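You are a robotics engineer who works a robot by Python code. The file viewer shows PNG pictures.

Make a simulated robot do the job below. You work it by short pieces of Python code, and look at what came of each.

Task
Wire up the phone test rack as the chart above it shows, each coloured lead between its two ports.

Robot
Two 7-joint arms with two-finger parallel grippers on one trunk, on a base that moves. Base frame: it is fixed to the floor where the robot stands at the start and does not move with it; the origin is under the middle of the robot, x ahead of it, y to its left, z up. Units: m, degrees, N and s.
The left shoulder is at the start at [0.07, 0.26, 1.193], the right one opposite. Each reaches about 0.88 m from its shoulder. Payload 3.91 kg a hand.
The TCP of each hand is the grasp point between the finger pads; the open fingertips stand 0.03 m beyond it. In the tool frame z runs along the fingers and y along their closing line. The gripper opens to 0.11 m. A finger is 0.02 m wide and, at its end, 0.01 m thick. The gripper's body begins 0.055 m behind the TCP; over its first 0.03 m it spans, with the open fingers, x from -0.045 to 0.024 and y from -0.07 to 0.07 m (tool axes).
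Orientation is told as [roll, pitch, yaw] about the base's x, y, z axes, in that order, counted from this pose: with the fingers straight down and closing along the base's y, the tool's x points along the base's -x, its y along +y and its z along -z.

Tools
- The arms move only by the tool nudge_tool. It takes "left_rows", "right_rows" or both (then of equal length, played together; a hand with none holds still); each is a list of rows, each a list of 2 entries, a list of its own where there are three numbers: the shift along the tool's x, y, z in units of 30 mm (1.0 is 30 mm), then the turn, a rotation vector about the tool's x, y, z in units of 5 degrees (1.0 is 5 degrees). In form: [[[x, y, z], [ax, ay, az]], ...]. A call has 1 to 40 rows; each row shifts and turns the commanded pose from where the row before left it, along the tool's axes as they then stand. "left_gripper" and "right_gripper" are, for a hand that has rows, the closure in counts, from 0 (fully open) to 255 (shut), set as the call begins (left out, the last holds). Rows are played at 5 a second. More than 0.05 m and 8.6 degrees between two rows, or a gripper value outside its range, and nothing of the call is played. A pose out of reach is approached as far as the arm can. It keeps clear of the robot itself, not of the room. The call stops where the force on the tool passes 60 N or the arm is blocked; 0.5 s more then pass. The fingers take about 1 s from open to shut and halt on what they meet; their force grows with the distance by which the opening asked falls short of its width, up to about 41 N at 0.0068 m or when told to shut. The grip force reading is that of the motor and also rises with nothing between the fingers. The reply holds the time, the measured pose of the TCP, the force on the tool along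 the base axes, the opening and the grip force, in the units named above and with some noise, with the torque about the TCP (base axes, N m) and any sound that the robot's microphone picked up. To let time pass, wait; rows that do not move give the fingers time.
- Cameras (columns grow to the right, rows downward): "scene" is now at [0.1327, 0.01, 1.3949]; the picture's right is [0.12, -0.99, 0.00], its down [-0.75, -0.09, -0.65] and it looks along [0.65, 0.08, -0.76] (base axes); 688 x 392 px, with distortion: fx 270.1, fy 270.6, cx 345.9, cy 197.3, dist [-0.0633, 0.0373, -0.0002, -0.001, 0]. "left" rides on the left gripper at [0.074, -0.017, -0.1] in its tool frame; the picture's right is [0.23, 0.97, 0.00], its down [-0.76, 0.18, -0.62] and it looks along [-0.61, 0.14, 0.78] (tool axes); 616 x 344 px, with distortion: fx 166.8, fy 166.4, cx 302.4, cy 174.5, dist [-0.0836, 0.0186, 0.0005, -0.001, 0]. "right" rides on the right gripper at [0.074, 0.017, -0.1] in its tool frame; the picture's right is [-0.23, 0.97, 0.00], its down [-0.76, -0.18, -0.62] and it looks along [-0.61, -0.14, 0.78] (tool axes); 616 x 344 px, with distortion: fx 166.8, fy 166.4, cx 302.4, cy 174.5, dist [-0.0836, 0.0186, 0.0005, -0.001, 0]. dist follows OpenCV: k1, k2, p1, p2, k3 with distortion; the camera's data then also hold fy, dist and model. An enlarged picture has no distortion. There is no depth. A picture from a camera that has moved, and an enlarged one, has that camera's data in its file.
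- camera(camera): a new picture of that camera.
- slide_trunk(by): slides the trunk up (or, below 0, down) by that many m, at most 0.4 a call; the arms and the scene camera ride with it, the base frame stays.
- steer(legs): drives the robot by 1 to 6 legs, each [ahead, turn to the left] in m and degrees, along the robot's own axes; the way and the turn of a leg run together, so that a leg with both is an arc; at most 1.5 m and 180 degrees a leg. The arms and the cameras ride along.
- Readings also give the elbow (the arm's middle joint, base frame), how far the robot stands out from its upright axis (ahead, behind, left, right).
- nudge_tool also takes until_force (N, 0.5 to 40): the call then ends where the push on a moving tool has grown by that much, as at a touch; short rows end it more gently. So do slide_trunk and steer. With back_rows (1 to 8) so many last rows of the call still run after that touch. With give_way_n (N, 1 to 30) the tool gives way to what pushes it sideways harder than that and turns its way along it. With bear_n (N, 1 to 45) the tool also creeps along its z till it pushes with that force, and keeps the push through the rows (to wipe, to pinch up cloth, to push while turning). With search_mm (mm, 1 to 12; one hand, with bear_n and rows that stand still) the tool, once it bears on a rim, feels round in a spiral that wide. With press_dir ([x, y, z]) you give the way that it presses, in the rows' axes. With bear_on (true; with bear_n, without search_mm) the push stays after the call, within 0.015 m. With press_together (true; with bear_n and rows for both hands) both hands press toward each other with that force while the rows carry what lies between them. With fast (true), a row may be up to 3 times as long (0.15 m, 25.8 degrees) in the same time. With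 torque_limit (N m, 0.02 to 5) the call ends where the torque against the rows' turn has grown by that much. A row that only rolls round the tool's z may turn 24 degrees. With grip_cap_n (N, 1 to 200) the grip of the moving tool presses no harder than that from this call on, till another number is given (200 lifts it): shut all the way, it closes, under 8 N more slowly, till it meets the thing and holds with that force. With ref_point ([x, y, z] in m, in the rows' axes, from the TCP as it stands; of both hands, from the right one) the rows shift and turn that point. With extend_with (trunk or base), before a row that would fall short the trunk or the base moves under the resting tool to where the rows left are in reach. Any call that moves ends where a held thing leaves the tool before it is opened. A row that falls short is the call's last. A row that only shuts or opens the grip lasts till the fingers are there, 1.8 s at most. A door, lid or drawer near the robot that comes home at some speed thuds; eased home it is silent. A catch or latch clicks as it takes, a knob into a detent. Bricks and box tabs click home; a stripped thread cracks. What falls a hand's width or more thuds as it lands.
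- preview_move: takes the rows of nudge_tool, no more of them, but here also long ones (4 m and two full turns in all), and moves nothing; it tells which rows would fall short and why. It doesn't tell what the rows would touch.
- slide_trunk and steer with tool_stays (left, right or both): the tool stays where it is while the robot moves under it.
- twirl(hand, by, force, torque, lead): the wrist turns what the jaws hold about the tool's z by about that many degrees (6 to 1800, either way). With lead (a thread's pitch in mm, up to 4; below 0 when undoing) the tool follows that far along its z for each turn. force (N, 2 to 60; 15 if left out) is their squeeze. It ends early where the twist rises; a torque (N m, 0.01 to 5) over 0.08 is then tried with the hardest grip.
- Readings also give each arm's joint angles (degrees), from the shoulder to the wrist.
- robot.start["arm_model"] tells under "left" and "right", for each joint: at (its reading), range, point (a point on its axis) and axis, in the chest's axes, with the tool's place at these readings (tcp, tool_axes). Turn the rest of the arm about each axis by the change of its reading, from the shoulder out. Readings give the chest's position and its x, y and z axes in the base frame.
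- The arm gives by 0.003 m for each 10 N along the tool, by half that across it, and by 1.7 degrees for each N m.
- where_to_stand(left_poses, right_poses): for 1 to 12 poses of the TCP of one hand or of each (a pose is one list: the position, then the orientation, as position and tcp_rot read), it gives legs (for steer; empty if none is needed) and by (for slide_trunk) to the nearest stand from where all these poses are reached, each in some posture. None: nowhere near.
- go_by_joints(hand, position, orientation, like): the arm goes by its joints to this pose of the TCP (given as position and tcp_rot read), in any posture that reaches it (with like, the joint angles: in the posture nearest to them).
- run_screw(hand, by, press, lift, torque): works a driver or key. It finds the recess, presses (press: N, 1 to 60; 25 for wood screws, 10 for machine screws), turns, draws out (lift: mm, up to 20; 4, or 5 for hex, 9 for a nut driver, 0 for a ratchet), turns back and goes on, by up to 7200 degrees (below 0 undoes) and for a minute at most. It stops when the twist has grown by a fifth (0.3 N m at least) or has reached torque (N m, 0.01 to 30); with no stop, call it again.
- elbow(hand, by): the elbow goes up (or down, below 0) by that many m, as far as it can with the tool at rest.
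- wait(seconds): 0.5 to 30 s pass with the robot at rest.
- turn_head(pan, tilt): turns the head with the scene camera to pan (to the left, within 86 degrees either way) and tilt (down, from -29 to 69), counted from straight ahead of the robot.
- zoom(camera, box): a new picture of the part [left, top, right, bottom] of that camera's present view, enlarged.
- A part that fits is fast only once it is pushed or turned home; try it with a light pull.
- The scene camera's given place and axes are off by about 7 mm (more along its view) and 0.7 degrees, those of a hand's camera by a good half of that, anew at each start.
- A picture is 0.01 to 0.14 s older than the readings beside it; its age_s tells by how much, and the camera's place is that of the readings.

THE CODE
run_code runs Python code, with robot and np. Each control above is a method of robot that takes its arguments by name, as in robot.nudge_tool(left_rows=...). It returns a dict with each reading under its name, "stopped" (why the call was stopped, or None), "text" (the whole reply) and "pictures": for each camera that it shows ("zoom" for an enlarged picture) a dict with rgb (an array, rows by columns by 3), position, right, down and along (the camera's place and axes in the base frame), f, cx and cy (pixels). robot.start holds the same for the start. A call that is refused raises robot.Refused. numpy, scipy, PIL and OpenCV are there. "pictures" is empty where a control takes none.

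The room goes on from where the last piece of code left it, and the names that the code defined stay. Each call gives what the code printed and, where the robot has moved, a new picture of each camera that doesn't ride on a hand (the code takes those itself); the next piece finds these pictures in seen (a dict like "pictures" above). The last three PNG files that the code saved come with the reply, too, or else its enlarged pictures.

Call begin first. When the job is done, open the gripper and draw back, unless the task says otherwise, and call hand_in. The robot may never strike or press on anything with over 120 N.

Request:
begin()

```text
The code runs in /workdir/runs/start0.
time: 0.0
left_position: [0.5869, 0.2969, 1.245]
left_tcp_rot: [0.0, 0.0, 0.0]
left_wrist_force: [-0.1, -0.9, 0.7]
left_torque: [-0.02, 0.05, 0.01]
left_gripper_width: 0.1101
left_gripper_force: 0.1
left_joint angles: [139.0, 11.2, -145.7, 61.8, -83.6, 60.4, 118.9]
left_elbow: [0.3359, 0.315, 1.4594]
right_position: [0.3752, -0.0954, 1.1962]
right_tcp_rot: [0.0, 0.0, 0.0]
right_wrist_force: [0.0, -0.5, 1.2]
right_torque: [0.02, -0.01, 0.02]
right_gripper_width: 0.11
right_gripper_force: 0.1
right_joint angles: [131.5, 17.4, -85.8, 118.6, -83.6, 42.6, -164.8]
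right_elbow: [0.3454, -0.3437, 1.4415]
trunk travel left (down, up): [-0.703, 0.237]
robot x, y, heading: [-0.0008, -0.002, 0.3]
stands out: [0.64, 0.284, 0.395, 0.405]
chest position: [0.0004, -0.0007, 1.1929]
chest axes: [[1.0, 0.0, -0.0002], [0.0, 1.0, 0.0], [0.0002, 0.0, 1.0]]
head pan, tilt: [6.9, 49.2]
at 0 s; pictures: scene
```

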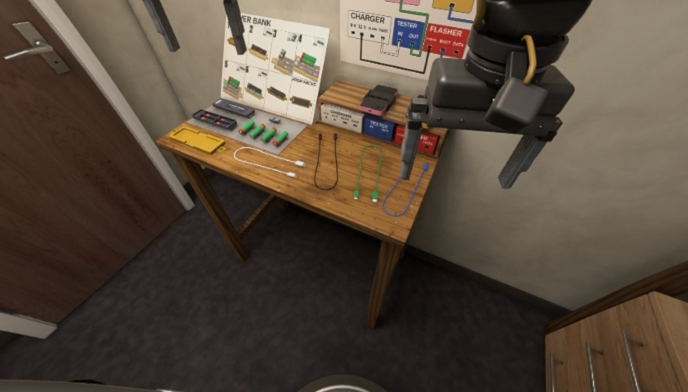

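```python
import json
print({k:v for k,v in robot.start.items() if k not in ('pictures','text')})
from PIL import Image
def save(p,name):
    Image.fromarray(p['rgb']).save(name)
z=robot.zoom(camera='scene',box=[300,60,470,230])
print(z['text'])
p=z['pictures']['zoom']; print(p['rgb'].shape, {k:v for k,v in p.items() if k!='rgb'})
save(p,'a.png')
for h in ['left','right']:
    c=robot.camera(camera=h)
    save(c['pictures'][h],h+'.png')
```

```text
{'stopped': None, 'time': 0.0, 'left_position': [0.5869, 0.2969, 1.245], 'left_tcp_rot': [0.0, 0.0, 0.0], 'left_wrist_force': [-0.1, -0.9, 0.7], 'left_torque': [-0.02, 0.05, 0.01], 'left_gripper_width': 0.1101, 'left_gripper_force': 0.1, 'left_joint angles': [139.0, 11.2, -145.7, 61.8, -83.6, 60.4, 118.9], 'left_elbow': [0.3359, 0.315, 1.4594], 'right_position': [0.3752, -0.0954, 1.1962], 'right_tcp_rot': [0.0, 0.0, 0.0], 'right_wrist_force': [0.0, -0.5, 1.2], 'right_torque': [0.02, -0.01, 0.02], 'right_gripper_width': 0.11, 'right_gripper_force': 0.1, 'right_joint angles': [131.5, 17.4, -85.8, 118.6, -83.6, 42.6, -164.8], 'right_elbow': [0.3454, -0.3437, 1.4415], 'trunk travel left (down, up)': [-0.703, 0.237], 'robot x, y, heading': [-0.0008, -0.002, 0.3], 'stands out': [0.64, 0.284, 0.395, 0.405], 'chest position': [0.0004, -0.0007, 1.1929], 'chest axes': [[1.0, 0.0, -0.0002], [0.0, 1.0, 0.0], [0.0002, 0.0, 1.0]], 'head pan, tilt': [6.9, 49.2], 'arm_model': {'left': {'at': [139.03, 11.22, -145.67, 61.82, -83.65, 60.39, 118.88], 'range': [[-66.0, 170.0], [-23.0, 147.0], [-147.0, 147.0], [2.0, 144.0], [-84.0, 84.0], [-115.0, 115.0], [-172.0, 172.0]], 'point': [[0.0698, 0.1877, 0.0001], [0.0698, 0.2601, 0.0001], [0.1428, 0.2822, 0.0842], [0.3347, 0.3166, 0.2662], [0.5548, 0.2381, 0.2805], [0.5874, 0.2971, 0.2422], [0.5874, 0.2971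, 0.1872]], 'axis': [[0.0, -1.0, 0.0], [-0.7551, 0.0, 0.6556], [-0.643, -0.1945, -0.7407], [0.3206, 0.81, -0.491], [-0.2384, -0.4327, -0.8694], [-0.8756, 0.483, -0.0002], [-0.0002, 0.0001, 1.0]], 'slides': [False, False, False, False, False, False, False], 'tcp': [0.5874, 0.2971, 0.0522], 'tool_axes': [[-1.0, 0.0001, -0.0002], [0.0001, 1.0, -0.0001], [0.0002, -0.0001, -1.0]]}, 'right': {'at': [131.55, 17.37, -85.8, 118.56, -83.65, 42.57, -164.76], 'range': [[-66.0, 170.0], [-23.0, 147.0], [-147.0, 147.0], [2.0, 144.0], [-84.0, 84.0], [-115.0, 115.0], [-172.0, 172.0]], 'point': [[0.0698, -0.1878, 0.0001], [0.0698, -0.2602, 0.0001], [0.1509, -0.2941, 0.0719], [0.3454, -0.3436, 0.2475], [0.3237, -0.1105, 0.2496], [0.3744, -0.0967, 0.1925], [0.3744, -0.0967, 0.1375]], 'axis': [[0.0, -1.0, 0.0], [0.6634, 0.0, -0.7483], [0.7142, -0.2985, 0.6331], [-0.6779, -0.0699, 0.7318], [0.7106, 0.1929, 0.6767], [-0.2623, 0.965, 0.0003], [0.0002, 0.0004, -1.0]], 'slides': [False, False, False, False, False, False, False], 'tcp': [0.3744, -0.0967, 0.0025], 'tool_axes': [[-1.0, 0.0006, -0.0002], [0.0006, 1.0, 0.0004], [0.0002, 0.0004, -1.0]]}}}
2.24 times; it has an f, cx and cy of its own
(389, 688, 3) {'position': array([0.1327, 0.01  , 1.3949]), 'right': array([ 0.1202, -0.9928,  0.    ]), 'down': array([-0.752 , -0.091 , -0.6529]), 'along': array([ 0.6482,  0.0784, -0.7574]), 'f': 605.7, 'cx': 253.4, 'cy': 314.2, 'age_s': 0.053}
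at 0 s; pictures: a.png, left.png, right.png
```

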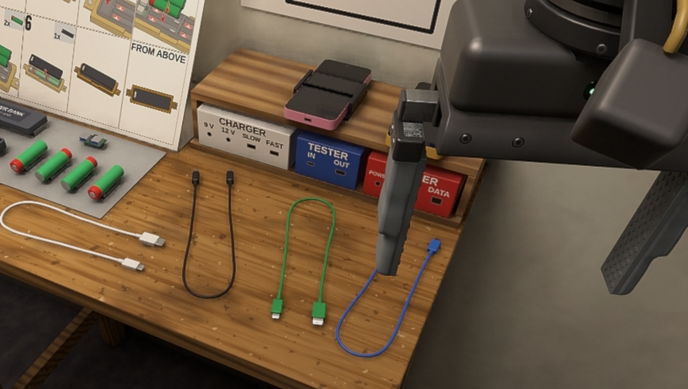

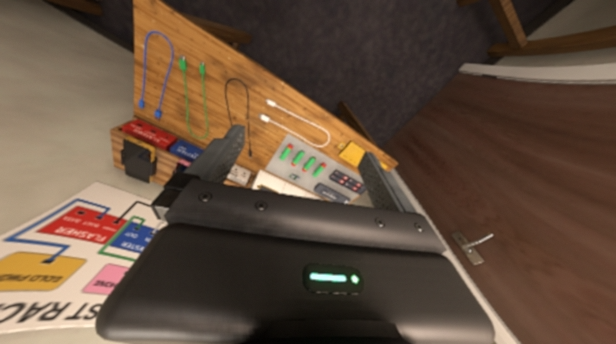

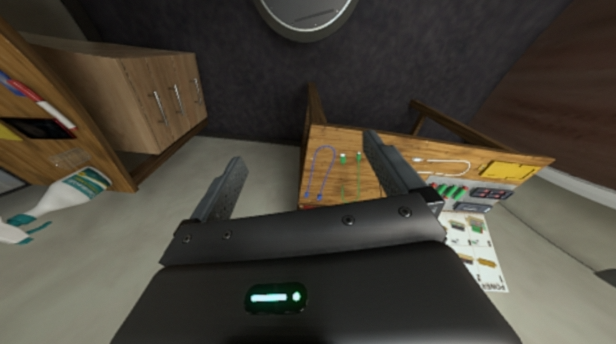

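```python
r=robot.turn_head(pan=5,tilt=22)
print(r['text'])
z=robot.zoom(camera='scene',box=[280,60,520,240])
save(z['pictures']['zoom'],'a.png')
```

```text
time: 1.3
left_position: [0.5869, 0.2969, 1.245]
left_tcp_rot: [0.0, 0.0, 0.0]
left_wrist_force: [-0.9, -0.4, -0.7]
left_torque: [0.0, 0.0, -0.01]
left_gripper_width: 0.1101
left_gripper_force: 0.1
left_joint angles: [139.0, 11.2, -145.7, 61.8, -83.6, 60.4, 118.9]
left_elbow: [0.3359, 0.315, 1.4594]
right_position: [0.3752, -0.0954, 1.1962]
right_tcp_rot: [0.0, 0.0, 0.0]
right_wrist_force: [0.1, 0.3, -0.1]
right_torque: [0.0, -0.01, -0.01]
right_gripper_width: 0.11
right_gripper_force: 0.0
right_joint angles: [131.5, 17.4, -85.8, 118.6, -83.6, 42.6, -164.8]
right_elbow: [0.3454, -0.3437, 1.4415]
trunk travel left (down, up): [-0.703, 0.237]
robot x, y, heading: [-0.0008, -0.002, 0.3]
stands out: [0.64, 0.284, 0.395, 0.405]
chest position: [0.0004, -0.0007, 1.1929]
chest axes: [[1.0, 0.0, -0.0002], [0.0, 1.0, 0.0], [0.0002, 0.0, 1.0]]
head pan, tilt: [5.1, 22.0]
at 1 s; pictures: scene, a.png
```

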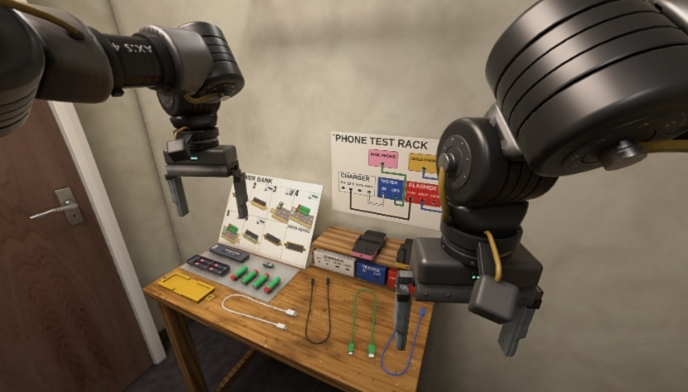

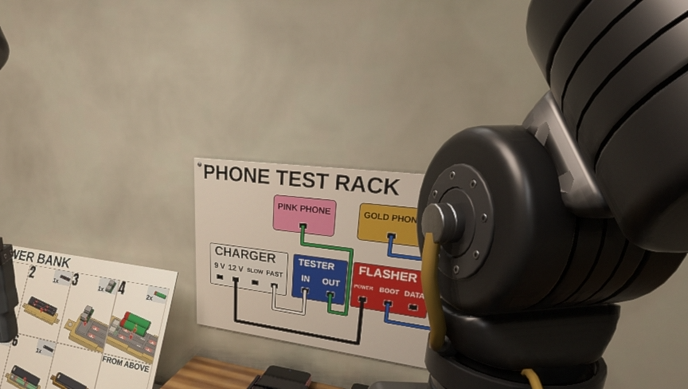

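```python
from scipy.spatial.transform import Rotation as Rot
import cv2
R0=np.diag([-1.,1,-1])
def R_of(rpy): return Rot.from_euler('xyz',rpy,degrees=True).as_matrix()@R0
def rpy_of(R): return Rot.from_matrix(R@R0.T).as_euler('xyz',degrees=True)
S={}
def upd(r):
    for k,v in r.items():
        if k not in('pictures',): S[k]=v
    return r
upd(r)
def pose(h): return np.array(S[h+'_position']),R_of(S[h+'_tcp_rot'])
def rows_to(p0,Ra,p1,Rb,step=0.03,ang=6,nmin=1):
    rv=Rot.from_matrix(Ra.T@Rb).as_rotvec()
    n=int(max(nmin,np.ceil(np.linalg.norm(p1-p0)/step),np.ceil(np.degrees(np.linalg.norm(rv))/ang)))
    rows=[];Rc=Ra.copy();d=(p1-p0)/n
    for i in range(n):
        rows.append([list(map(float,Rc.T@d/0.03)),list(map(float,np.degrees(rv/n)/5))])
        Rc=Rc@Rot.from_rotvec(rv/n).as_matrix()
    return rows
def brief(r,h):
    print(h,'t',r.get('time'),'stop',r.get('stopped'),'p',r[h+'_position'],'rot',r[h+'_tcp_rot'],'F',r[h+'_wrist_force'],'T',r[h+'_torque'],'w',r[h+'_gripper_width'],'gf',r[h+'_gripper_force'])
def move(h,p=None,R=None,step=0.03,ang=6,grip=None,nmin=1,quiet=False,tail=0,**kw):
    p0,Ra=pose(h)
    p=p0 if p is None else np.array(p,float)
    R=Ra if R is None else R
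    rows=rows_to(p0,Ra,p,R,step,ang,nmin)+[[[0,0,0],[0,0,0]]]*tail
    for i in range(0,len(rows),40):
        a={h+'_rows':rows[i:i+40]}
        if grip is not None: a[h+'_gripper']=int(grip)
        r=upd(robot.nudge_tool(**a,**kw))
        if r['stopped']: break
    if not quiet: brief(r,h)
    return r
def ray(p,u,v):
    if p.get('dist') is not None:
        K=np.array([[p['f'],0,p['cx']],[0,p.get('fy',p['f']),p['cy']],[0,0,1]])
        x,y=cv2.undistortPoints(np.array([[[u,v]]],float),K,np.array(p['dist'],float))[0,0]
    else: x,y=(u-p['cx'])/p['f'],(v-p['cy'])/p['f']
    d=np.array(p['right'])*x+np.array(p['down'])*y+np.array(p['along'])
    return np.array(p['position']),d/np.linalg.norm(d)
def onz(p,u,v,z):
    o,d=ray(p,u,v); return o+d*(z-o[2])/d[2]
def tri(obs):
    A=np.zeros((3,3));b=np.zeros(3);rs=[]
    for p,u,v in obs:
        o,d=ray(p,u,v);M=np.eye(3)-np.outer(d,d);A+=M;b+=M@o;rs.append((o,M))
    x=np.linalg.solve(A,b)
    return x,[round(float(np.linalg.norm(M@(x-o))),4) for o,M in rs]
def proj(p,X):
    d=np.array(X)-np.array(p['position'])
    c=np.array([d@np.array(p['right']),d@np.array(p['down']),d@np.array(p['along'])])
    if p.get('dist') is not None:
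        K=np.array([[p['f'],0,p['cx']],[0,p.get('fy',p['f']),p['cy']],[0,0,1]])
        return cv2.projectPoints(c[None],np.zeros(3),np.zeros(3),K,np.array(p['dist'],float))[0][0,0]
    return np.array([p['cx']+p['f']*c[0]/c[2],p['cy']+p['f']*c[1]/c[2]])
def zoom(cam,box,name=None):
    z=robot.zoom(camera=cam,box=[int(b) for b in box])['pictures']['zoom']
    if name: save(z,name)
    return z
def cam(c,name=None):
    z=robot.camera(camera=c)['pictures'][c]
    if name: save(z,name)
    return z
np.set_printoptions(precision=4,suppress=True)
s0=robot.start['pictures']['scene']
print({k:v for k,v in s0.items() if k!='rgb'})
r=move('right',[0.33,-0.36,1.15])
print(r['text'])
zc=zoom('scene',[325,120,495,235],'a.png')
zr=zoom('scene',[300,225,450,310],'b.png')
s1=cam('scene')
```

```text
{'position': array([0.1327, 0.01  , 1.3949]), 'right': array([ 0.1202, -0.9928,  0.    ]), 'down': array([-0.752 , -0.091 , -0.6529]), 'along': array([ 0.6482,  0.0784, -0.7574]), 'f': 270.1, 'cx': 345.9, 'cy': 197.3, 'fy': 270.6, 'dist': array([-0.0633,  0.0373, -0.0002, -0.001 ,  0.    ]), 'model': 'radial', 'age_s': 0.053}
right t 3.1 stop None p [0.3463, -0.2476, 1.1697] rot [0.1, 0.0, 0.0] F [0.7, -0.9, 0.3] T [-0.02, -0.07, 0.01] w 0.11 gf 0.2
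time: 3.1
left_position: [0.5869, 0.2971, 1.2449]
left_tcp_rot: [0.0, 0.0, 0.0]
left_wrist_force: [0.4, 0.6, -0.4]
left_torque: [0.0, 0.02, 0.0]
left_gripper_width: 0.1101
left_gripper_force: 0.0
left_joint angles: [139.0, 11.2, -145.8, 61.7, -83.6, 60.5, 118.8]
left_elbow: [0.3381, 0.3144, 1.4617]
right_position: [0.3463, -0.2476, 1.1697]
right_tcp_rot: [0.1, 0.0, 0.0]
right_wrist_force: [0.7, -0.9, 0.3]
right_torque: [-0.02, -0.07, 0.01]
right_gripper_width: 0.11
right_gripper_force: 0.2
right_joint angles: [136.1, 41.6, -91.9, 136.6, -83.6, 44.5, -173.0]
right_elbow: [0.2802, -0.4855, 1.4101]
right hand out of reach, approached as far as the arm can: row 6 (row 6: joint 5, 7 at its end (1 is at the shoulder); short by 0.008 m and 0.0 degrees)
right joints allow a turn about the tool's z of: [340.0, 0.0]
trunk travel left (down, up): [-0.703, 0.237]
robot x, y, heading: [-0.0008, -0.002, 0.3]
stands out: [0.64, 0.284, 0.395, 0.554]
chest position: [0.0002, -0.0005, 1.1928]
chest axes: [[1.0, -0.0001, 0.0], [0.0001, 1.0, -0.0002], [0.0, 0.0002, 1.0]]
head pan, tilt: [5.1, 22.0]
at 3 s; pictures: scene, a.png, b.png
```

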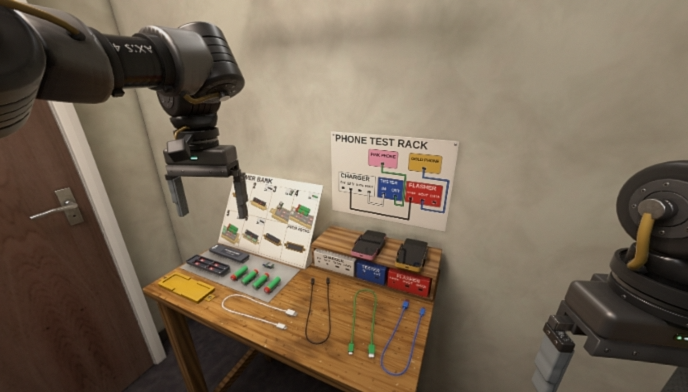

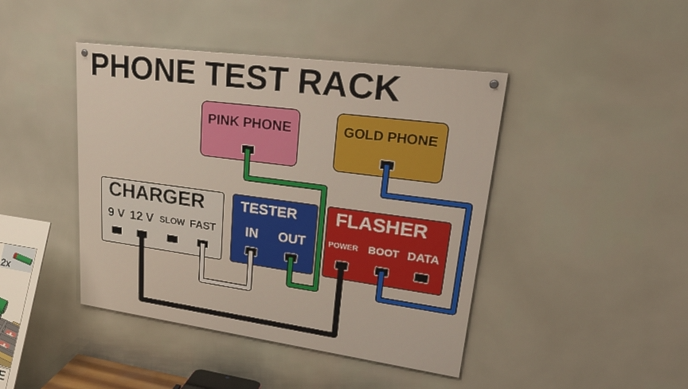

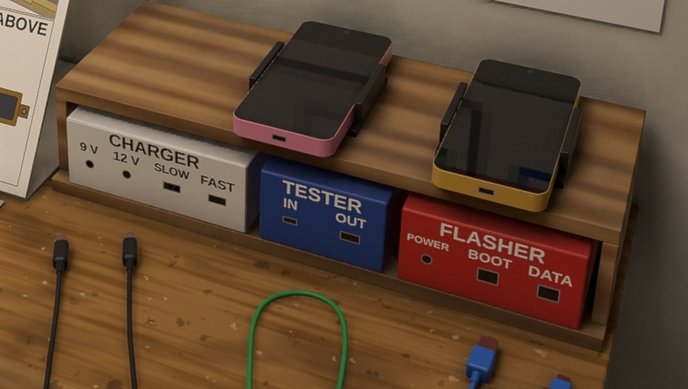

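```python
z1=zoom('scene',[325,270,445,385],'a.png')
z2=zoom('left',[100,0,340,200],'b.png')
z3=zoom('right',[290,90,530,240],'c.png')
```

```text
at 3 s; pictures: a.png, b.png, c.png
```

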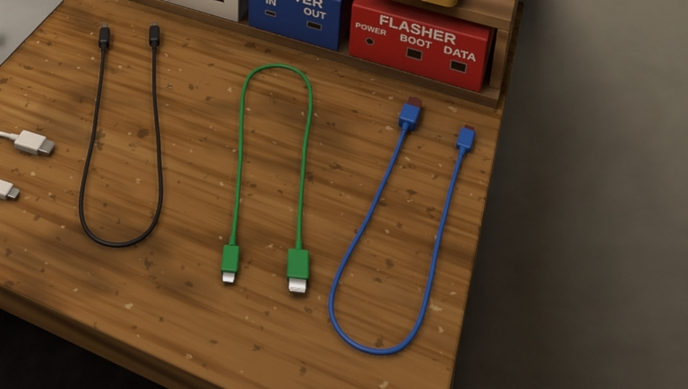

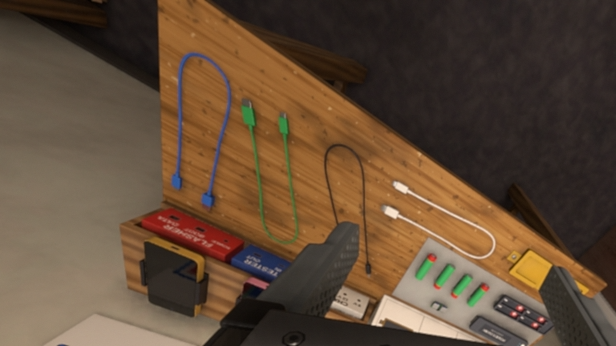

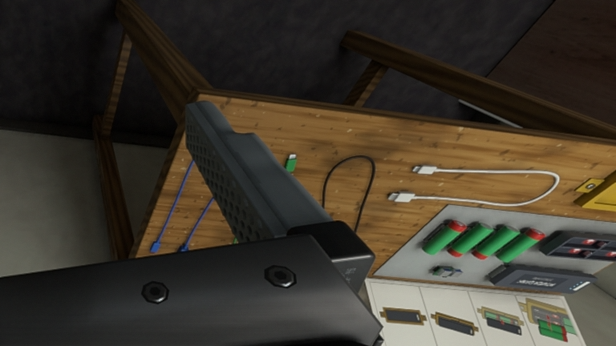

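```python
print(tri([(z1,298,264),(z2,248,113)]))
print(tri([(z1,230,259),(z2,283,125),(z3,290,163)]))
print(tri([(z1,410,114),(z2,208,199)]))
print(tri([(z1,466,138),(z2,177,182),(z3,156,245)]))
print(tri([(z1,30,142),(z2,391,212),(z3,403,197)]))
for nm,(u,v) in dict(FL=(143,289),FR=(414,392),BR=(443,253)).items(): print(nm,onz(s1,u,v,0.76))
for nm,(u,v) in dict(FL=(156,142),FR=(404,246),BR=(448,130)).items(): print(nm,onz(s0,u,v,0.76))
for nm,(u,v) in dict(rl=(52,190),rr=(603,351)).items(): print(nm,onz(zr,u,v,0.76))
```

```text
(array([ 0.6069, -0.0113,  0.8618]), [0.0021, 0.0021])
(array([0.614 , 0.0343, 0.8523]), [0.0034, 0.0026, 0.0032])
(array([ 0.7575, -0.109 ,  0.8654]), [0.0026, 0.0026])
(array([ 0.7455, -0.1615,  0.8516]), [0.0055, 0.0028, 0.0037])
(array([0.7122, 0.2116, 0.8551]), [0.0048, 0.0032, 0.0061])
FL [0.8564 0.8234 0.76  ]
FR [ 0.5795 -0.1199  0.76  ]
BR [ 1.1992 -0.3347  0.76  ]
FL [0.8677 0.8388 0.76  ]
FR [ 0.5229 -0.1008  0.76  ]
BR [ 1.0786 -0.2886  0.76  ]
rl [1.048  0.2333 0.76  ]
rr [ 0.8894 -0.2251  0.76  ]
at 3 s; pictures: none, as the robot has not moved
```

```python
zt=0.855
for nm,(u,v) in dict(FL=(143,289),BR=(443,253)).items(): print(nm,onz(s1,u,v,zt))
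for nm,(u,v) in dict(FL=(156,142),FR=(404,246),BR=(448,130)).items(): print(nm,onz(s0,u,v,zt))
a=onz(zr,52,190,zt);b=onz(zr,603,351,zt);print(a,b,np.degrees(np.arctan2(*(a-b)[[1,0]]))-90)
a=onz(s0,156,142,zt);b=onz(s0,404,246,zt);print(np.degrees(np.arctan2(*(a-b)[[1,0]]))-90)
print(robot.start['arm_model']['left']['range'])
```

```text
FL [0.7576 0.7095 0.855 ]
BR [ 1.0525 -0.2866  0.855 ]
FL [0.7577 0.7148 0.855 ]
FR [ 0.4645 -0.0842  0.855 ]
BR [ 0.9371 -0.2439  0.855 ]
[0.9224 0.2019 0.855 ] [ 0.7859 -0.1923  0.855 ] -19.08950832118559
-20.14828488263332
[[-66.0, 170.0], [-23.0, 147.0], [-147.0, 147.0], [2.0, 144.0], [-84.0, 84.0], [-115.0, 115.0], [-172.0, 172.0]]
at 3 s; pictures: none, as the robot has not moved
```

```python
for uv in [(188,209),(50,322),(243,260),(372,327),(548,332)]: print(uv,onz(s0,*uv,0.0))
AM=robot.start['arm_model']
def fk(h,q,full=False):
    m=AM[h];R=np.eye(3);t=np.zeros(3);pts=[]
    for i in range(7):
        a=np.array(m['axis'][i]);a=a/np.linalg.norm(a);c=np.array(m['point'][i])
        pts.append(R@c+t)
        Ri=Rot.from_rotvec(a*np.radians(q[i]-m['at'][i])).as_matrix()
        t=R@(c-Ri@c)+t;R=R@Ri
    p=R@np.array(m['tcp'])+t;Rt=R@np.array(m['tool_axes']).T
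    return (p,Rt,np.array(pts)) if full else (p,Rt)
print(fk('right',S['right_joint angles'])[0]+np.array(S['chest position']),S['right_position'])
from scipy.optimize import least_squares
def ik(h,p,R,q0,wc=0.0):
    rg=np.array(AM[h]['range']);mid=rg.mean(1);half=(rg[:,1]-rg[:,0])/2
    def f(q):
        a,b=fk(h,q)
        return np.r_[(a-p)*100,Rot.from_matrix(b@R.T).as_rotvec()*30,0.15*((q-mid)/half)**3]
    s=least_squares(f,np.clip(q0,rg[:,0]+1,rg[:,1]-1),bounds=(rg[:,0],rg[:,1]),x_scale=30)
    return s.x,np.linalg.norm(s.fun[:6]),np.min(np.minimum(s.x-rg[:,0],rg[:,1]-s.x))
rng=np.random.default_rng(0)
def iks(h,p,R,n=10):
    rg=np.array(AM[h]['range']);out=[]
    for i in range(n):
        q,e,m=ik(h,np.array(p),R,rng.uniform(rg[:,0],rg[:,1]))
        if e<0.1 and not any(np.abs(q-o[0]).max()<10 for o in out): out.append((q,m))
    return sorted(out,key=lambda o:-o[1])
for zc_ in [-0.30,-0.45]:
  for pit in [0,-25]:
    print('z',zc_,'pitch',pit)
    for q,m in iks('right',[0.6,-0.05,zc_],R_of([0,pit,0])): print(q.round(0),round(m),fk('right',q,True)[2][3])
```

```text
(188, 209) [1.0974 1.1885 0.    ]
(50, 322) [0.3485 1.5007 0.    ]
(243, 260) [ 0.7851  0.6829 -0.    ]
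(372, 327) [ 0.515  -0.0722  0.    ]
(548, 332) [ 0.5867 -0.9273  0.    ]
[ 0.3468 -0.2481  1.169 ] [0.3463, -0.2476, 1.1697]
z -0.3 pitch 0
[  96.   -1. -114.   64.  -71.   16.  157.] 13 [ 0.4464 -0.2222  0.0297]
z -0.3 pitch -25
[  38.   -2.  -41.   94.   25. -107.   17.] 8 [ 0.3219 -0.2255 -0.2816]
[  93.    6. -106.   88.  -71.  -21.  171.] 1 [ 0.4492 -0.2707  0.0099]
z -0.45 pitch 0
[  74.   -6. -102.   38.  -71.   -1.  136.] 13 [ 0.4267 -0.1878 -0.1071]
[ 42. -12.  -7.  50. -53. -96.  66.] 11 [ 0.3413 -0.1754 -0.2513]
z -0.45 pitch -25
[ 34.   1. -36.  76. -42. -80.  77.] 24 [ 0.3031 -0.2505 -0.2992]
at 3 s; pictures: none, as the robot has not moved
```

```python
for h,y in [('right',-0.15),('right',0.05),('left',0.1)]:
 for zc_ in [-0.25,-0.35,-0.5]:
  for pit in [0,-25]:
    print(h,y,'z',zc_,'pitch',pit)
    for q,m in iks(h,[0.62,y,zc_],R_of([0,pit,0]),8): print('   ',q.round(0),round(m),fk(h,q,True)[2][3])
```

```text
right -0.15 z -0.25 pitch 0
    [ 104.   10. -119.   71.  -69.   22.  151.] 15 [ 0.4395 -0.2988  0.0773]
right -0.15 z -0.25 pitch -25
    [ 101.   20. -109.   96.  -68.  -16.  165.] 7 [ 0.4313 -0.3611  0.0571]
    [  40.    2.  -27.  100.   22. -114.    6.] 1 [ 0.3321 -0.2623 -0.2743]
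right -0.15 z -0.35 pitch 0
    [  91.   10. -114.   63.  -69.   11.  146.] 15 [ 0.4478 -0.2947 -0.008 ]
right -0.15 z -0.35 pitch -25
    [ 83.  21. -99.  88. -67. -29. 154.] 17 [ 0.4309 -0.366  -0.0502]
    [ 31.   2. -27.  94.  27. -99.   0.] 16 [ 0.2872 -0.2569 -0.3111]
right -0.15 z -0.5 pitch 0
    [ 45.  -1. -12.  40. -55. -81.  64.] 22 [ 0.3597 -0.2476 -0.2447]
    [  69.    0. -101.   29.  -67.   -1.  120.] 17 [ 0.4217 -0.2325 -0.1396]
right -0.15 z -0.5 pitch -25
    [ 36.  13. -40.  71. -43. -65.  79.] 36 [ 0.3065 -0.327  -0.2891]
right 0.05 z -0.25 pitch 0
    [ 79. -22.  -1.  11. -78. -94. 100.] 1 [ 0.4189 -0.1156 -0.0369]
    [ 104.  -23. -138.   43.  -58.   46.  164.] 0 [ 0.4058 -0.093   0.0572]
right 0.05 z -0.25 pitch -25
    [  49.  -14.  -44.   79.   25. -107.   22.] 8 [ 0.3556 -0.1468 -0.2225]
    [ 113.  -18. -136.   76.  -45.    8. -172.] 0 [ 0.4036 -0.1223  0.117 ]
right 0.05 z -0.35 pitch 0
right 0.05 z -0.35 pitch -25
    [ 40. -13. -37.  73. -11. -93.  50.] 10 [ 0.3247 -0.1573 -0.2617]
    [ 101.  -21. -143.   69.  -41.    3. -172.] 0 [ 0.4142 -0.1059  0.0414]
right 0.05 z -0.5 pitch 0
right 0.05 z -0.5 pitch -25
    [ 46. -10. -58.  45. -29. -62.  84.] 13 [ 0.348  -0.1696 -0.2417]
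left 0.1 z -0.25 pitch 0
left 0.1 z -0.25 pitch -25
    [  42.   -0.  -33.   97.   23. -113.   11.] 2 [ 0.3414  0.2406 -0.2646]
left 0.1 z -0.35 pitch 0
    [  90.    3. -113.   58.  -70.   12.  147.] 14 [ 0.4491  0.2494 -0.0131]
left 0.1 z -0.35 pitch -25
    [ 33.  -1. -33.  90.  25. -98.   8.] 17 [ 0.2972  0.2372 -0.3031]
    [ 83.  14. -99.  84. -69. -29. 157.] 15 [ 0.4412  0.3196 -0.052 ]
left 0.1 z -0.5 pitch 0
    [ 48.  -5. -18.  34. -51. -77.  66.] 18 [ 0.3691  0.2187 -0.2298]
    [ 69. -20. 107.  19.  62.  15. -96.] 3 [ 0.4076  0.1569 -0.1393]
left 0.1 z -0.5 pitch -25
    [ 39.   9. -46.  67. -41. -65.  83.] 32 [ 0.3226  0.2965 -0.2808]
at 3 s; pictures: none, as the robot has not moved
```

```python
r=upd(robot.slide_trunk(by=0.12)); print(S['chest position'])
ch=np.array(S['chest position'])
for h,y in [('right',-0.28),('left',0.28)]:
    o=iks(h,[0.45,y,-0.20],R_of([0,-65,0]),12)
    for q,m in o: print(h,q.round(0),round(m),fk(h,q,True)[2][3])
```

```text
[0.0008, 0.0001, 1.3126]
at 5 s; pictures: scene
```

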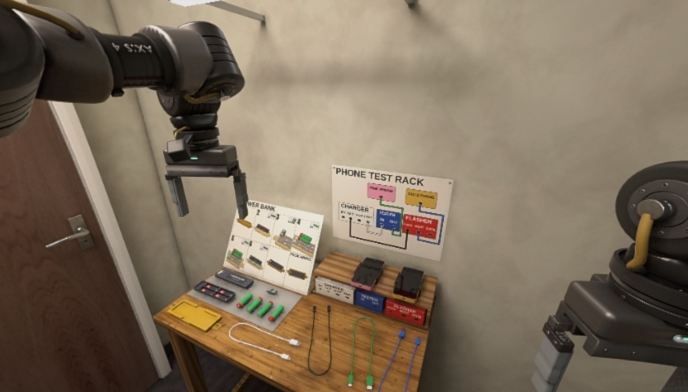

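```python
for h,y in [('right',-0.28),('left',0.28)]:
  for x,z,pit in [(0.5,-0.3,-50),(0.55,-0.25,-45),(0.45,-0.35,-45)]:
    o=iks(h,[x,y,z],R_of([0,pit,0]),10)
    for q,m in o: print(h,(x,z,pit),q.round(0),round(m),fk(h,q,True)[2][3])
```

```text
right (0.5, -0.3, -50) [  6.  15. -19. 133.  43. -86. -19.] 11 [ 0.1356 -0.3493 -0.363 ]
right (0.5, -0.3, -50) [  85.   48. -111.  133.  -59.  -68.  161.] 11 [ 0.3412 -0.5232 -0.0357]
right (0.5, -0.3, -50) [105. -15. 147. 133.  61. -68. 152.] 0 [ 0.4337 -0.1781  0.0706]
right (0.55, -0.25, -45) [  20.   16.  -18.  127.   37. -101.  -13.] 14 [ 0.2243 -0.3566 -0.333 ]
right (0.55, -0.25, -45) [  96.   46. -109.  127.  -64.  -49.  163.] 9 [ 0.3525 -0.5128  0.0203]
right (0.45, -0.35, -45) [  82.   48. -120.  135.  -48.  -73.  157.] 9 [ 0.3386 -0.5225 -0.0551]
left (0.5, -0.3, -50) [  6.  15. -19. 133.  43. -86. -20.] 11 [ 0.1357  0.3489 -0.3632]
left (0.5, -0.3, -50) [  85.   48. -111.  133.  -59.  -68.  161.] 11 [ 0.3407  0.5236 -0.0363]
left (0.55, -0.25, -45) [  20.   16.  -18.  127.   37. -101.  -13.] 14 [ 0.2244  0.3564 -0.3331]
left (0.55, -0.25, -45) [  96.   46. -109.  127.  -64.  -49.  163.] 9 [0.3524 0.5129 0.02  ]
left (0.45, -0.35, -45) [  81.   48. -120.  135.  -48.  -73.  156.] 9 [ 0.3374  0.5235 -0.0564]
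left (0.45, -0.35, -45) [ -3.  15. -20. 135.  47. -83. -23.] 9 [ 0.0765  0.3472 -0.3694]
at 5 s; pictures: none, as the robot has not moved
```

```python
r=upd(robot.slide_trunk(by=0.08)); ch=np.array(S['chest position']);print(ch)
for h,y in [('right',-0.28),('left',0.28)]:
    try:
        r=upd(robot.go_by_joints(hand=h,position=[0.55,y,float(ch[2]-0.25)],orientation=[0,-45,0],like=[20,16,-18,127,37,-101,-13]))
        brief(r,h);print(r[h+'_joint angles'])
    except robot.Refused as e: print(h,e)
print(r['text'])
```

```text
[0.0007 0.0001 1.3926]
right t 13.6 stop None p [0.5495, -0.2801, 1.142] rot [-0.1, -44.9, 0.1] F [-0.2, 0.8, -0.1] T [-0.02, -0.01, 0.03] w 0.11 gf 0.1
[91.2, 47.1, -101.7, 126.6, -69.0, -49.6, 163.1]
left t 16.6 stop None p [0.5506, 0.2803, 1.1422] rot [0.1, -45.0, -0.2] F [-0.4, -0.4, -0.3] T [0.01, -0.01, 0.02] w 0.1101 gf 0.0
[91.1, 47.2, -103.0, 126.3, -66.8, -50.2, 161.7]
time: 16.6
left_position: [0.5506, 0.2803, 1.1422]
left_tcp_rot: [0.1, -45.0, -0.2]
left_wrist_force: [-0.4, -0.4, -0.3]
left_torque: [0.01, -0.01, 0.02]
left_gripper_width: 0.1101
left_gripper_force: 0.0
left_joint angles: [91.1, 47.2, -103.0, 126.3, -66.8, -50.2, 161.7]
left_elbow: [0.3461, 0.5175, 1.3961]
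right_position: [0.5495, -0.2801, 1.1425]
right_tcp_rot: [-0.1, -45.0, 0.0]
right_wrist_force: [0.2, 0.8, 0.7]
right_torque: [-0.02, -0.02, -0.01]
right_gripper_width: 0.11
right_gripper_force: 0.1
right_joint angles: [90.2, 47.2, -101.7, 126.2, -67.8, -50.4, 161.8]
right_elbow: [0.3494, -0.5164, 1.393]
trunk travel left (down, up): [-0.903, 0.037]
robot x, y, heading: [-0.0008, -0.002, 0.3]
stands out: [0.579, 0.284, 0.589, 0.589]
chest position: [-0.0002, 0.0001, 1.3993]
chest axes: [[1.0, 0.0, -0.0002], [0.0, 1.0, 0.0001], [0.0002, -0.0001, 1.0]]
head pan, tilt: [5.1, 22.0]
at 17 s; pictures: scene
```

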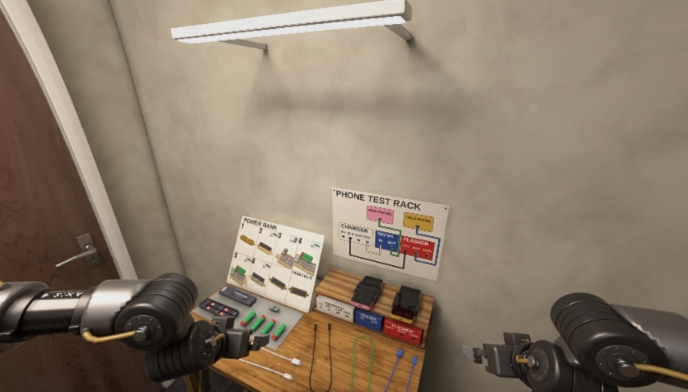

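```python
r=upd(robot.steer(legs=[[0,56],[0.51,0],[0,-76]]))
print(r['text'])
r=upd(robot.turn_head(pan=-15,tilt=45))
```

```text
time: 25.6
left_position: [0.8955, 0.5127, 1.1421]
left_tcp_rot: [0.2, -45.0, -19.5]
left_wrist_force: [0.8, 0.1, -0.6]
left_torque: [-0.04, 0.0, 0.02]
left_gripper_width: 0.1101
left_gripper_force: 0.0
left_joint angles: [90.9, 47.1, -102.8, 126.2, -67.0, -50.3, 161.8]
left_elbow: [0.784, 0.8038, 1.399]
right_position: [0.7093, -0.0147, 1.1423]
right_tcp_rot: [0.0, -45.0, -19.4]
right_wrist_force: [-0.6, 0.9, -0.6]
right_torque: [0.02, 0.01, -0.02]
right_gripper_width: 0.11
right_gripper_force: 0.0
right_joint angles: [90.0, 47.3, -101.5, 126.2, -67.8, -50.5, 161.6]
right_elbow: [0.4391, -0.1738, 1.394]
trunk travel left (down, up): [-0.909, 0.031]
robot x, y, heading: [0.2843, 0.4321, -19.4]
stands out: [0.579, 0.284, 0.589, 0.589]
chest position: [0.2841, 0.4335, 1.4001]
chest axes: [[0.9429, -0.3331, -0.0002], [0.3331, 0.9429, -0.0003], [0.0003, 0.0002, 1.0]]
head pan, tilt: [5.1, 22.0]
at 27 s; pictures: scene
```

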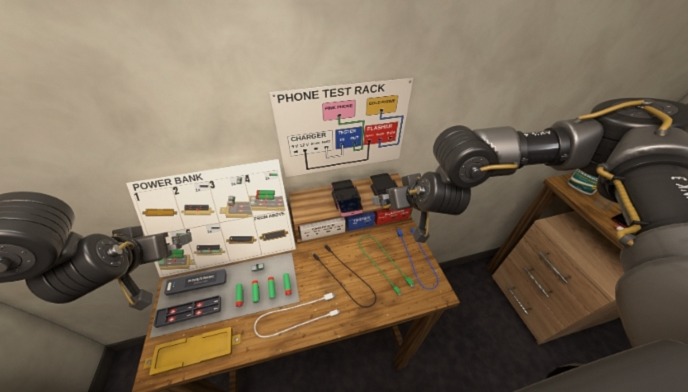

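```python
YAW=-20.0;O=np.array([0.854,0.005,0.855])
def RW(): return Rot.from_euler('z',YAW,degrees=True).as_matrix()
def Wp(x,y=None,z=None):
    v=np.array(x,float) if y is None else np.array([x,y,z],float)
    return O+RW()@v
def toW(p): return RW().T@(np.array(p)-O)
def WR(pitch=0,yaw=0,roll=0): return RW()@R_of([roll,pitch,yaw])
def wpose(h):
    p,R=pose(h); return toW(p),rpy_of(RW().T@R)
r=upd(robot.slide_trunk(by=-0.09,tool_stays='both'))
print(S['chest position'],wpose('right'),wpose('left'))
r=move('right',Wp(-0.17,0,0.16),WR(-30))
print(S['right_joint angles'],wpose('right'))
c=cam('right','a.png')
```

```text
[0.2833, 0.4318, 1.309] (array([-0.1291, -0.068 ,  0.2876]), array([ -0. , -45. ,   0.7])) (array([-0.1351,  0.4914,  0.2889]), array([  0.1, -45. ,   0.5]))
right t 29.7 stop None p [0.7079, -0.0078, 1.128] rot [0.2, -43.0, -19.3] F [-0.7, -0.1, -0.4] T [-0.01, 0.01, -0.01] w 0.11 gf 0.1
[97.6, 45.7, -93.2, 129.9, -82.8, -37.3, 172.3] (array([-0.1329, -0.062 ,  0.273 ]), array([  0.2, -43. ,   0.7]))
at 30 s; pictures: scene, a.png
```

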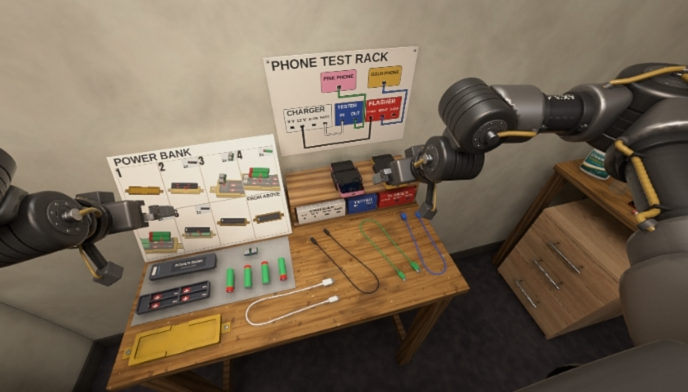

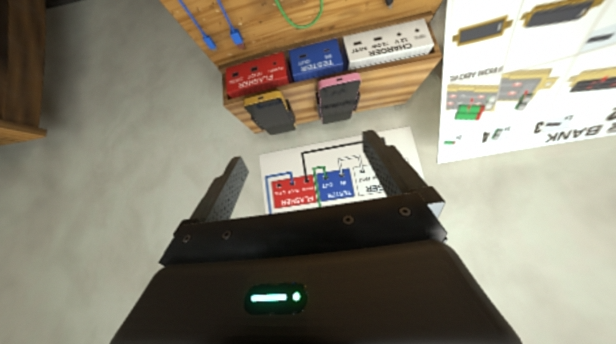

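```python
print(r['text'])
def tochest(p,R,dz=0):
    C=np.array(S['chest axes']).T; c=np.array(S['chest position'])+[0,0,dz]
    return C.T@(p-c),C.T@R
def manifold(h,p,R,dz=0):
    pc,Rc=tochest(p,R,dz);rg=np.array(AM[h]['range']);out=[]
    for q3 in range(-140,60,20):
        for q0 in ([40,10,q3,80,-30,-70,70],[85,20,q3,80,-70,-30,150],[35,10,q3,80,30,-90,0]):
            def f(q):
                a,b=fk(h,q); return np.r_[(a-pc)*100,Rot.from_matrix(b@Rc.T).as_rotvec()*30,(q[2]-q3)*0.2]
            s=least_squares(f,q0,bounds=(rg[:,0],rg[:,1]),x_scale=30,max_nfev=40)
            if np.linalg.norm(s.fun)<0.05:
                out.append(s.x);break
    return out
for dz in [0,0.08]:
  for pit in [-25]:
    print('dz',dz,pit)
    for q in manifold('right',Wp(-0.04,0,0.05),WR(pit),dz): print('  ',q.round(0),fk('right',q,True)[2][3])
```

```text
time: 29.7
left_position: [0.8948, 0.5134, 1.1434]
left_tcp_rot: [0.1, -45.0, -19.5]
left_wrist_force: [0.3, -0.2, -0.5]
left_torque: [0.02, -0.02, 0.03]
left_gripper_width: 0.1101
left_gripper_force: 0.1
left_joint angles: [104.1, 46.1, -100.4, 130.4, -78.1, -37.4, 172.2]
left_elbow: [0.7789, 0.8024, 1.3759]
right_position: [0.7079, -0.0078, 1.128]
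right_tcp_rot: [0.2, -43.0, -19.3]
right_wrist_force: [-0.7, -0.1, -0.4]
right_torque: [-0.01, 0.01, -0.01]
right_gripper_width: 0.11
right_gripper_force: 0.1
right_joint angles: [97.6, 45.7, -93.2, 129.9, -82.8, -37.3, 172.3]
right_elbow: [0.4489, -0.1662, 1.3451]
right hand out of reach, approached as far as the arm can: row 1 (row 1: joint 5, 7 at its end (1 is at the shoulder); short by 0.009 m and 1.0 degrees)
right joints allow a turn about the tool's z of: [0.0, -340.0]
trunk travel left (down, up): [-0.819, 0.121]
robot x, y, heading: [0.2843, 0.4321, -19.3]
stands out: [0.579, 0.284, 0.583, 0.576]
chest position: [0.2827, 0.433, 1.3114]
chest axes: [[0.9431, -0.3324, 0.0003], [0.3324, 0.9431, -0.0001], [-0.0003, 0.0002, 1.0]]
head pan, tilt: [-14.9, 45.0]
dz 0 -25
   [  95.   16. -140.   84.  -34.  -15.  160.] [ 0.4397 -0.3451  0.0077]
   [  86.   23. -120.   83.  -46.  -21.  149.] [ 0.4269 -0.3835 -0.0376]
   [  77.   27. -100.   81.  -56.  -29.  139.] [ 0.4106 -0.4035 -0.0861]
   [ 66.  28. -80.  79. -64. -38. 129.] [ 0.3925 -0.4081 -0.1345]
   [ 57.  25. -60.  77. -71. -48. 119.] [ 0.3732 -0.3988 -0.1811]
   [ 48.  21. -40.  76. -76. -59. 108.] [ 0.3532 -0.3754 -0.2247]
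   [ 40.  13. -20.  75. -77. -72.  93.] [ 0.3314 -0.3378 -0.2639]
dz 0.08 -25
   [  84.   14. -140.   73.  -29.  -16.  156.] [ 0.4374 -0.3308 -0.0629]
   [  76.   20. -120.   72.  -38.  -22.  142.] [ 0.4204 -0.3658 -0.1   ]
   [  68.   24. -100.   70.  -45.  -30.  128.] [ 0.3992 -0.3856 -0.1408]
   [ 58.  25. -80.  69. -50. -38. 115.] [ 0.3755 -0.392  -0.1824]
   [ 49.  23. -60.  68. -52. -48. 101.] [ 0.3493 -0.3858 -0.2239]
   [ 40.  19. -40.  69. -50. -58.  84.] [ 0.3197 -0.3658 -0.2655]
   [ 30.  11. -20.  72. -36. -69.  54.] [ 0.2814 -0.3222 -0.3089]
   [ 26. -10.  -0.  72.  33. -70. -31.] [ 0.2598 -0.1922 -0.3214]
   [ 32. -22.  20.  69.  50. -59. -63.] [ 0.2845 -0.1291 -0.2842]
at 30 s; pictures: none, as the robot has not moved
```

```python
r=upd(robot.slide_trunk(by=0.07))
def gj(h,p,R,like=None):
    kw={} if like is None else dict(like=[float(x) for x in like])
    r=upd(robot.go_by_joints(hand=h,position=[float(x) for x in p],orientation=[float(x) for x in rpy_of(R)],**kw))
    st(h);return r
def st(h):
    p,a=wpose(h)
    print(h,'t',S['time'],'stop',S.get('stopped'),'W',(p*1000).round(1),a.round(1),'F',(RW().T@np.array(S[h+'_wrist_force'])).round(1),'T',(RW().T@np.array(S[h+'_torque'])).round(2),'w',S[h+'_gripper_width'],'gf',S[h+'_gripper_force'],'q',np.round(S[h+'_joint angles']).astype(int).tolist())
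    for l in S['text'].split('\n'):
        if not any(l.startswith(k) for k in ('time','left_','right_','trunk travel','robot x','stands','chest','head','right joints','left joints')): print('   >>',l)
def mv(h,p=None,R=None,**kw):
    r=move(h,None if p is None else Wp(p),R,quiet=True,**kw); st(h); return r
r=gj('right',Wp(-0.08,0,0.15),WR(-25),[60,30,-80,90,-60,-45,125])
c=cam('right','a.png')
```

```text
right t 32.8 stop None W [-79.2  -0.3 149.2] [  0.  -24.8   0.2] F [-0.3 -0.  -0.4] T [-0.04  0.01 -0.02] w 0.11 gf 0.1 q [72, 31, -86, 93, -70, -37, 144]
at 33 s; pictures: scene, a.png
```

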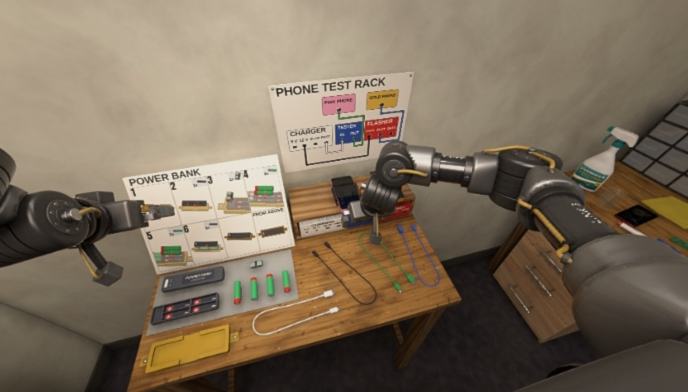

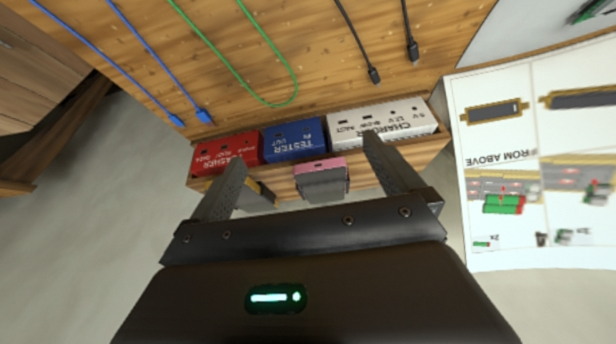

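```python
CAL={'right':(np.zeros(3),np.zeros(3)),'left':(np.zeros(3),np.zeros(3)),'scene':(np.zeros(3),np.zeros(3))}
def fix(p,c=None,cal=None):
    dt,dr=cal if cal is not None else CAL[c or p['cam']]
    Rc=np.array([p['right'],p['down'],p['along']]).T
    U,_,Vt=np.linalg.svd(Rc);Rc=U@Vt
    q=dict(p);q['position']=np.array(p['position'])+Rc@dt
    Rn=Rc@Rot.from_rotvec(dr).as_matrix()
    q['right'],q['down'],q['along']=Rn.T
    return q
def zat(c,Xw,mag=4,base=None):
    b=base if base is not None else cam(c)
    u,v=proj(fix(b,c),Wp(Xw));H,Wd=b['rgb'].shape[:2]
    hw,hh=Wd/mag/2,H/mag/2
    u=np.clip(u,hw,Wd-hw);v=np.clip(v,hh,H-hh)
    z=zoom(c,[u-hw,v-hh,u+hw,v+hh]);z['cam']=c
    z['tcp']=pose(c) if c!='scene' else None
    return z
def projN(p,X):
    d=X-np.array(p['position'])
    x=d@np.array(p['right']);y=d@np.array(p['down']);z=d@np.array(p['along'])
    x=x/z;y=y/z
    if p.get('dist') is not None:
        k1,k2,p1,p2,k3=p['dist'];r2=x*x+y*y;s=1+k1*r2+k2*r2*r2
        x,y=x*s+2*p1*x*y+p2*(r2+2*x*x),y*s+p1*(r2+2*y*y)+2*p2*x*y
    u=p['cx']+p['f']*x;v=p['cy']+p.get('fy',p['f'])*y
    return np.where(z>0,u,-1e4),np.where(z>0,v,-1e4)
def rect(p,o,eu,ev,nu,nv,raw=False):
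    # o,eu,ev in W; pixel (i,j)-> o+eu*i+ev*j
    q=p if raw else fix(p)
    I,J=np.meshgrid(np.arange(nu),np.arange(nv))
    X=np.array(o)+I[...,None]*np.array(eu)+J[...,None]*np.array(ev)
    X=X@RW().T+O
    u,v=projN(q,X)
    return cv2.remap(np.ascontiguousarray(p['rgb']),u.astype(np.float32),v.astype(np.float32),cv2.INTER_CUBIC)
def ticks(im,u0,du,v0,dv,step):
    im=im.copy();H,Wd=im.shape[:2]
    for a0,d,n,ax in((u0,du,Wd,0),(v0,dv,H,1)):
        lo,hi=sorted([a0,a0+d*n])
        for k in range(int(np.ceil(lo/step)),int(np.floor(hi/step))+1):
            i=int(round((k*step-a0)/d));t='%g'%round(k*step*1000,1)
            if ax==0: cv2.line(im,(i,0),(i,8),(255,255,0),1);cv2.line(im,(i,H-8),(i,H),(255,255,0),1);cv2.putText(im,t,(i-12,20),0,0.38,(255,255,0),1,cv2.LINE_AA)
            else: cv2.line(im,(0,i),(8,i),(255,255,0),1);cv2.line(im,(Wd-8,i),(Wd,i),(255,255,0),1);cv2.putText(im,t,(10,i+4),0,0.38,(255,255,0),1,cv2.LINE_AA)
    return im
def top(p,xc,yc,z,sx,sy,res,step=0.01):
    nu,nv=int(sy/res),int(sx/res)
    im=rect(p,[xc+sx/2,yc+sy/2,z],[0,-res,0],[-res,0,0],nu,nv)
    return ticks(im,yc+sy/2,-res,xc+sx/2,-res,step) if step else im
def front(p,x,yc,zc,sy,sz,res,step=0.01):
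    nu,nv=int(sy/res),int(sz/res)
    im=rect(p,[x,yc+sy/2,zc+sz/2],[0,-res,0],[0,0,-res],nu,nv)
    return ticks(im,yc+sy/2,-res,zc+sz/2,-res,step) if step else im
def sv(im,n): Image.fromarray(im).save(n)
def up(p): return np.ascontiguousarray(p['rgb'][::-1,::-1])
views=[]
r=mv('right',[-0.07,0.0,0.085],WR(-25))
b=cam('right')
zs=[zat('right',[0,y,0.03],3,b) for y in (0.12,0,-0.13)]
views+=zs
sv(np.vstack([up(z) for z in zs]),'a.png')
```

```text
right t 34.0 stop None W [-70.5  -0.3  85.9] [ -0.  -25.1  -0.2] F [ 0.3 -0.8  0.6] T [-0.03 -0.01 -0.04] w 0.11 gf 0.0 q [66, 29, -88, 84, -58, -39, 134]
at 34 s; pictures: scene, a.png
```

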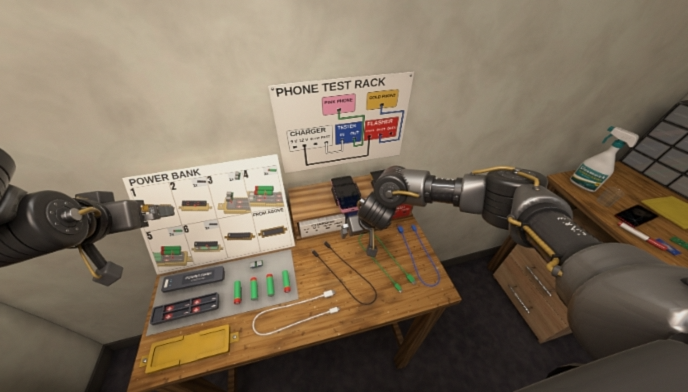

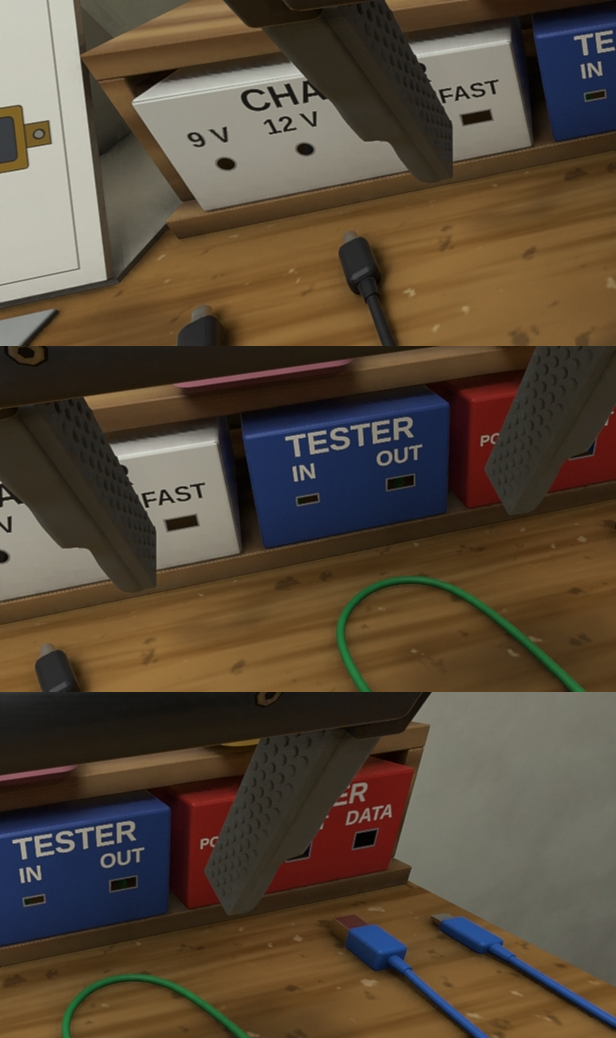

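```python
def grab(targets,mag=2.6):
    b=cam('right');out=[]
    for t in targets: out.append(zat('right',t,mag,b))
    return out
cv_=[]
plan=[([-0.07,0.10,0.085],-25,0),([-0.12,0.10,0.075],-5,0),([-0.12,0.04,0.10],-15,-35),([-0.13,-0.02,0.075],0,0),([-0.13,-0.12,0.085],-10,15),([-0.07,-0.13,0.085],-25,0),([-0.09,-0.05,0.085],-38,0),([-0.16,-0.05,0.13],-10,-30)]
for p,pit,yw in plan:
    r=mv('right',p,WR(pit,yw))
    if r['stopped']: break
    robot.wait(seconds=0.5)
    g=grab([[0,p[1],0.02],[p[0]-0.0,p[1]+0.0,0.0]])
    cv_.append(g)
sv(np.vstack([np.hstack([cv2.resize(up(z),None,fx=0.6,fy=0.6) for z in g]) for g in cv_]),'a.png')
```

```text
right t 35.5 stop None W [-70.7 100.9  85.6] [ -0.1 -25.3   0.2] F [ 0.1 -0.1  0.3] T [0.01 0.04 0.  ] w 0.11 gf 0.1 q [66, 16, -88, 77, -63, -42, 141]
right t 37.2 stop None W [-120.1  101.    75.4] [ 0.1 -4.8 -0.1] F [-0.4  0.8 -0.4] T [-0.01 -0.01  0.  ] w 0.11 gf 0.0 q [69, 12, -88, 70, -77, -22, 145]
right t 39.6 stop None W [-116.    56.1   90.8] [ -0.4 -11.9 -24.6] F [ 0.1  0.1 -0.5] T [-0.01  0.02 -0.01] w 0.11 gf 0.1 q [67, 17, -84, 78, -83, -33, 173]
   >> right hand out of reach, approached as far as the arm can: row 6 (row 6: joint 5, 7 at its end (1 is at the shoulder); short by 0.008 m and 5.0 degrees)
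right t 41.5 stop None W [-131.4  -19.3   74.3] [0.  0.1 0.2] F [ 0.6 -0.3  0.6] T [0.02 0.02 0.02] w 0.11 gf 0.2 q [73, 26, -96, 77, -73, -12, 140]
right t 43.3 stop None W [-129.1 -118.7   85.9] [ 0.1 -9.8 15. ] F [0.7 0.6 0.8] T [-0.01 -0.01  0.01] w 0.11 gf 0.1 q [73, 44, -98, 88, -61, -16, 117]
right t 45.1 stop None W [ -69.2 -131.6   84.3] [  0.1 -25.3  -0.2] F [-0.1 -0.1 -0.9] T [0.   0.02 0.02] w 0.11 gf 0.0 q [70, 44, -96, 86, -46, -28, 122]
right t 46.7 stop None W [-93.5 -48.5  82.6] [ -0.3 -37.9   0.1] F [ 0.1  0.1 -0.2] T [-0.05  0.   -0.03] w 0.11 gf 0.0 q [65, 41, -98, 98, -34, -50, 124]
right t 51.5 stop None W [-159.1  -52.9  132.1] [  0.2  -9.9 -29.9] F [0.2 0.2 0. ] T [-0.01 -0.    0.01] w 0.11 gf 0.1 q [18, 4, -6, 106, 0, -115, 35]
at 52 s; pictures: scene, a.png
```

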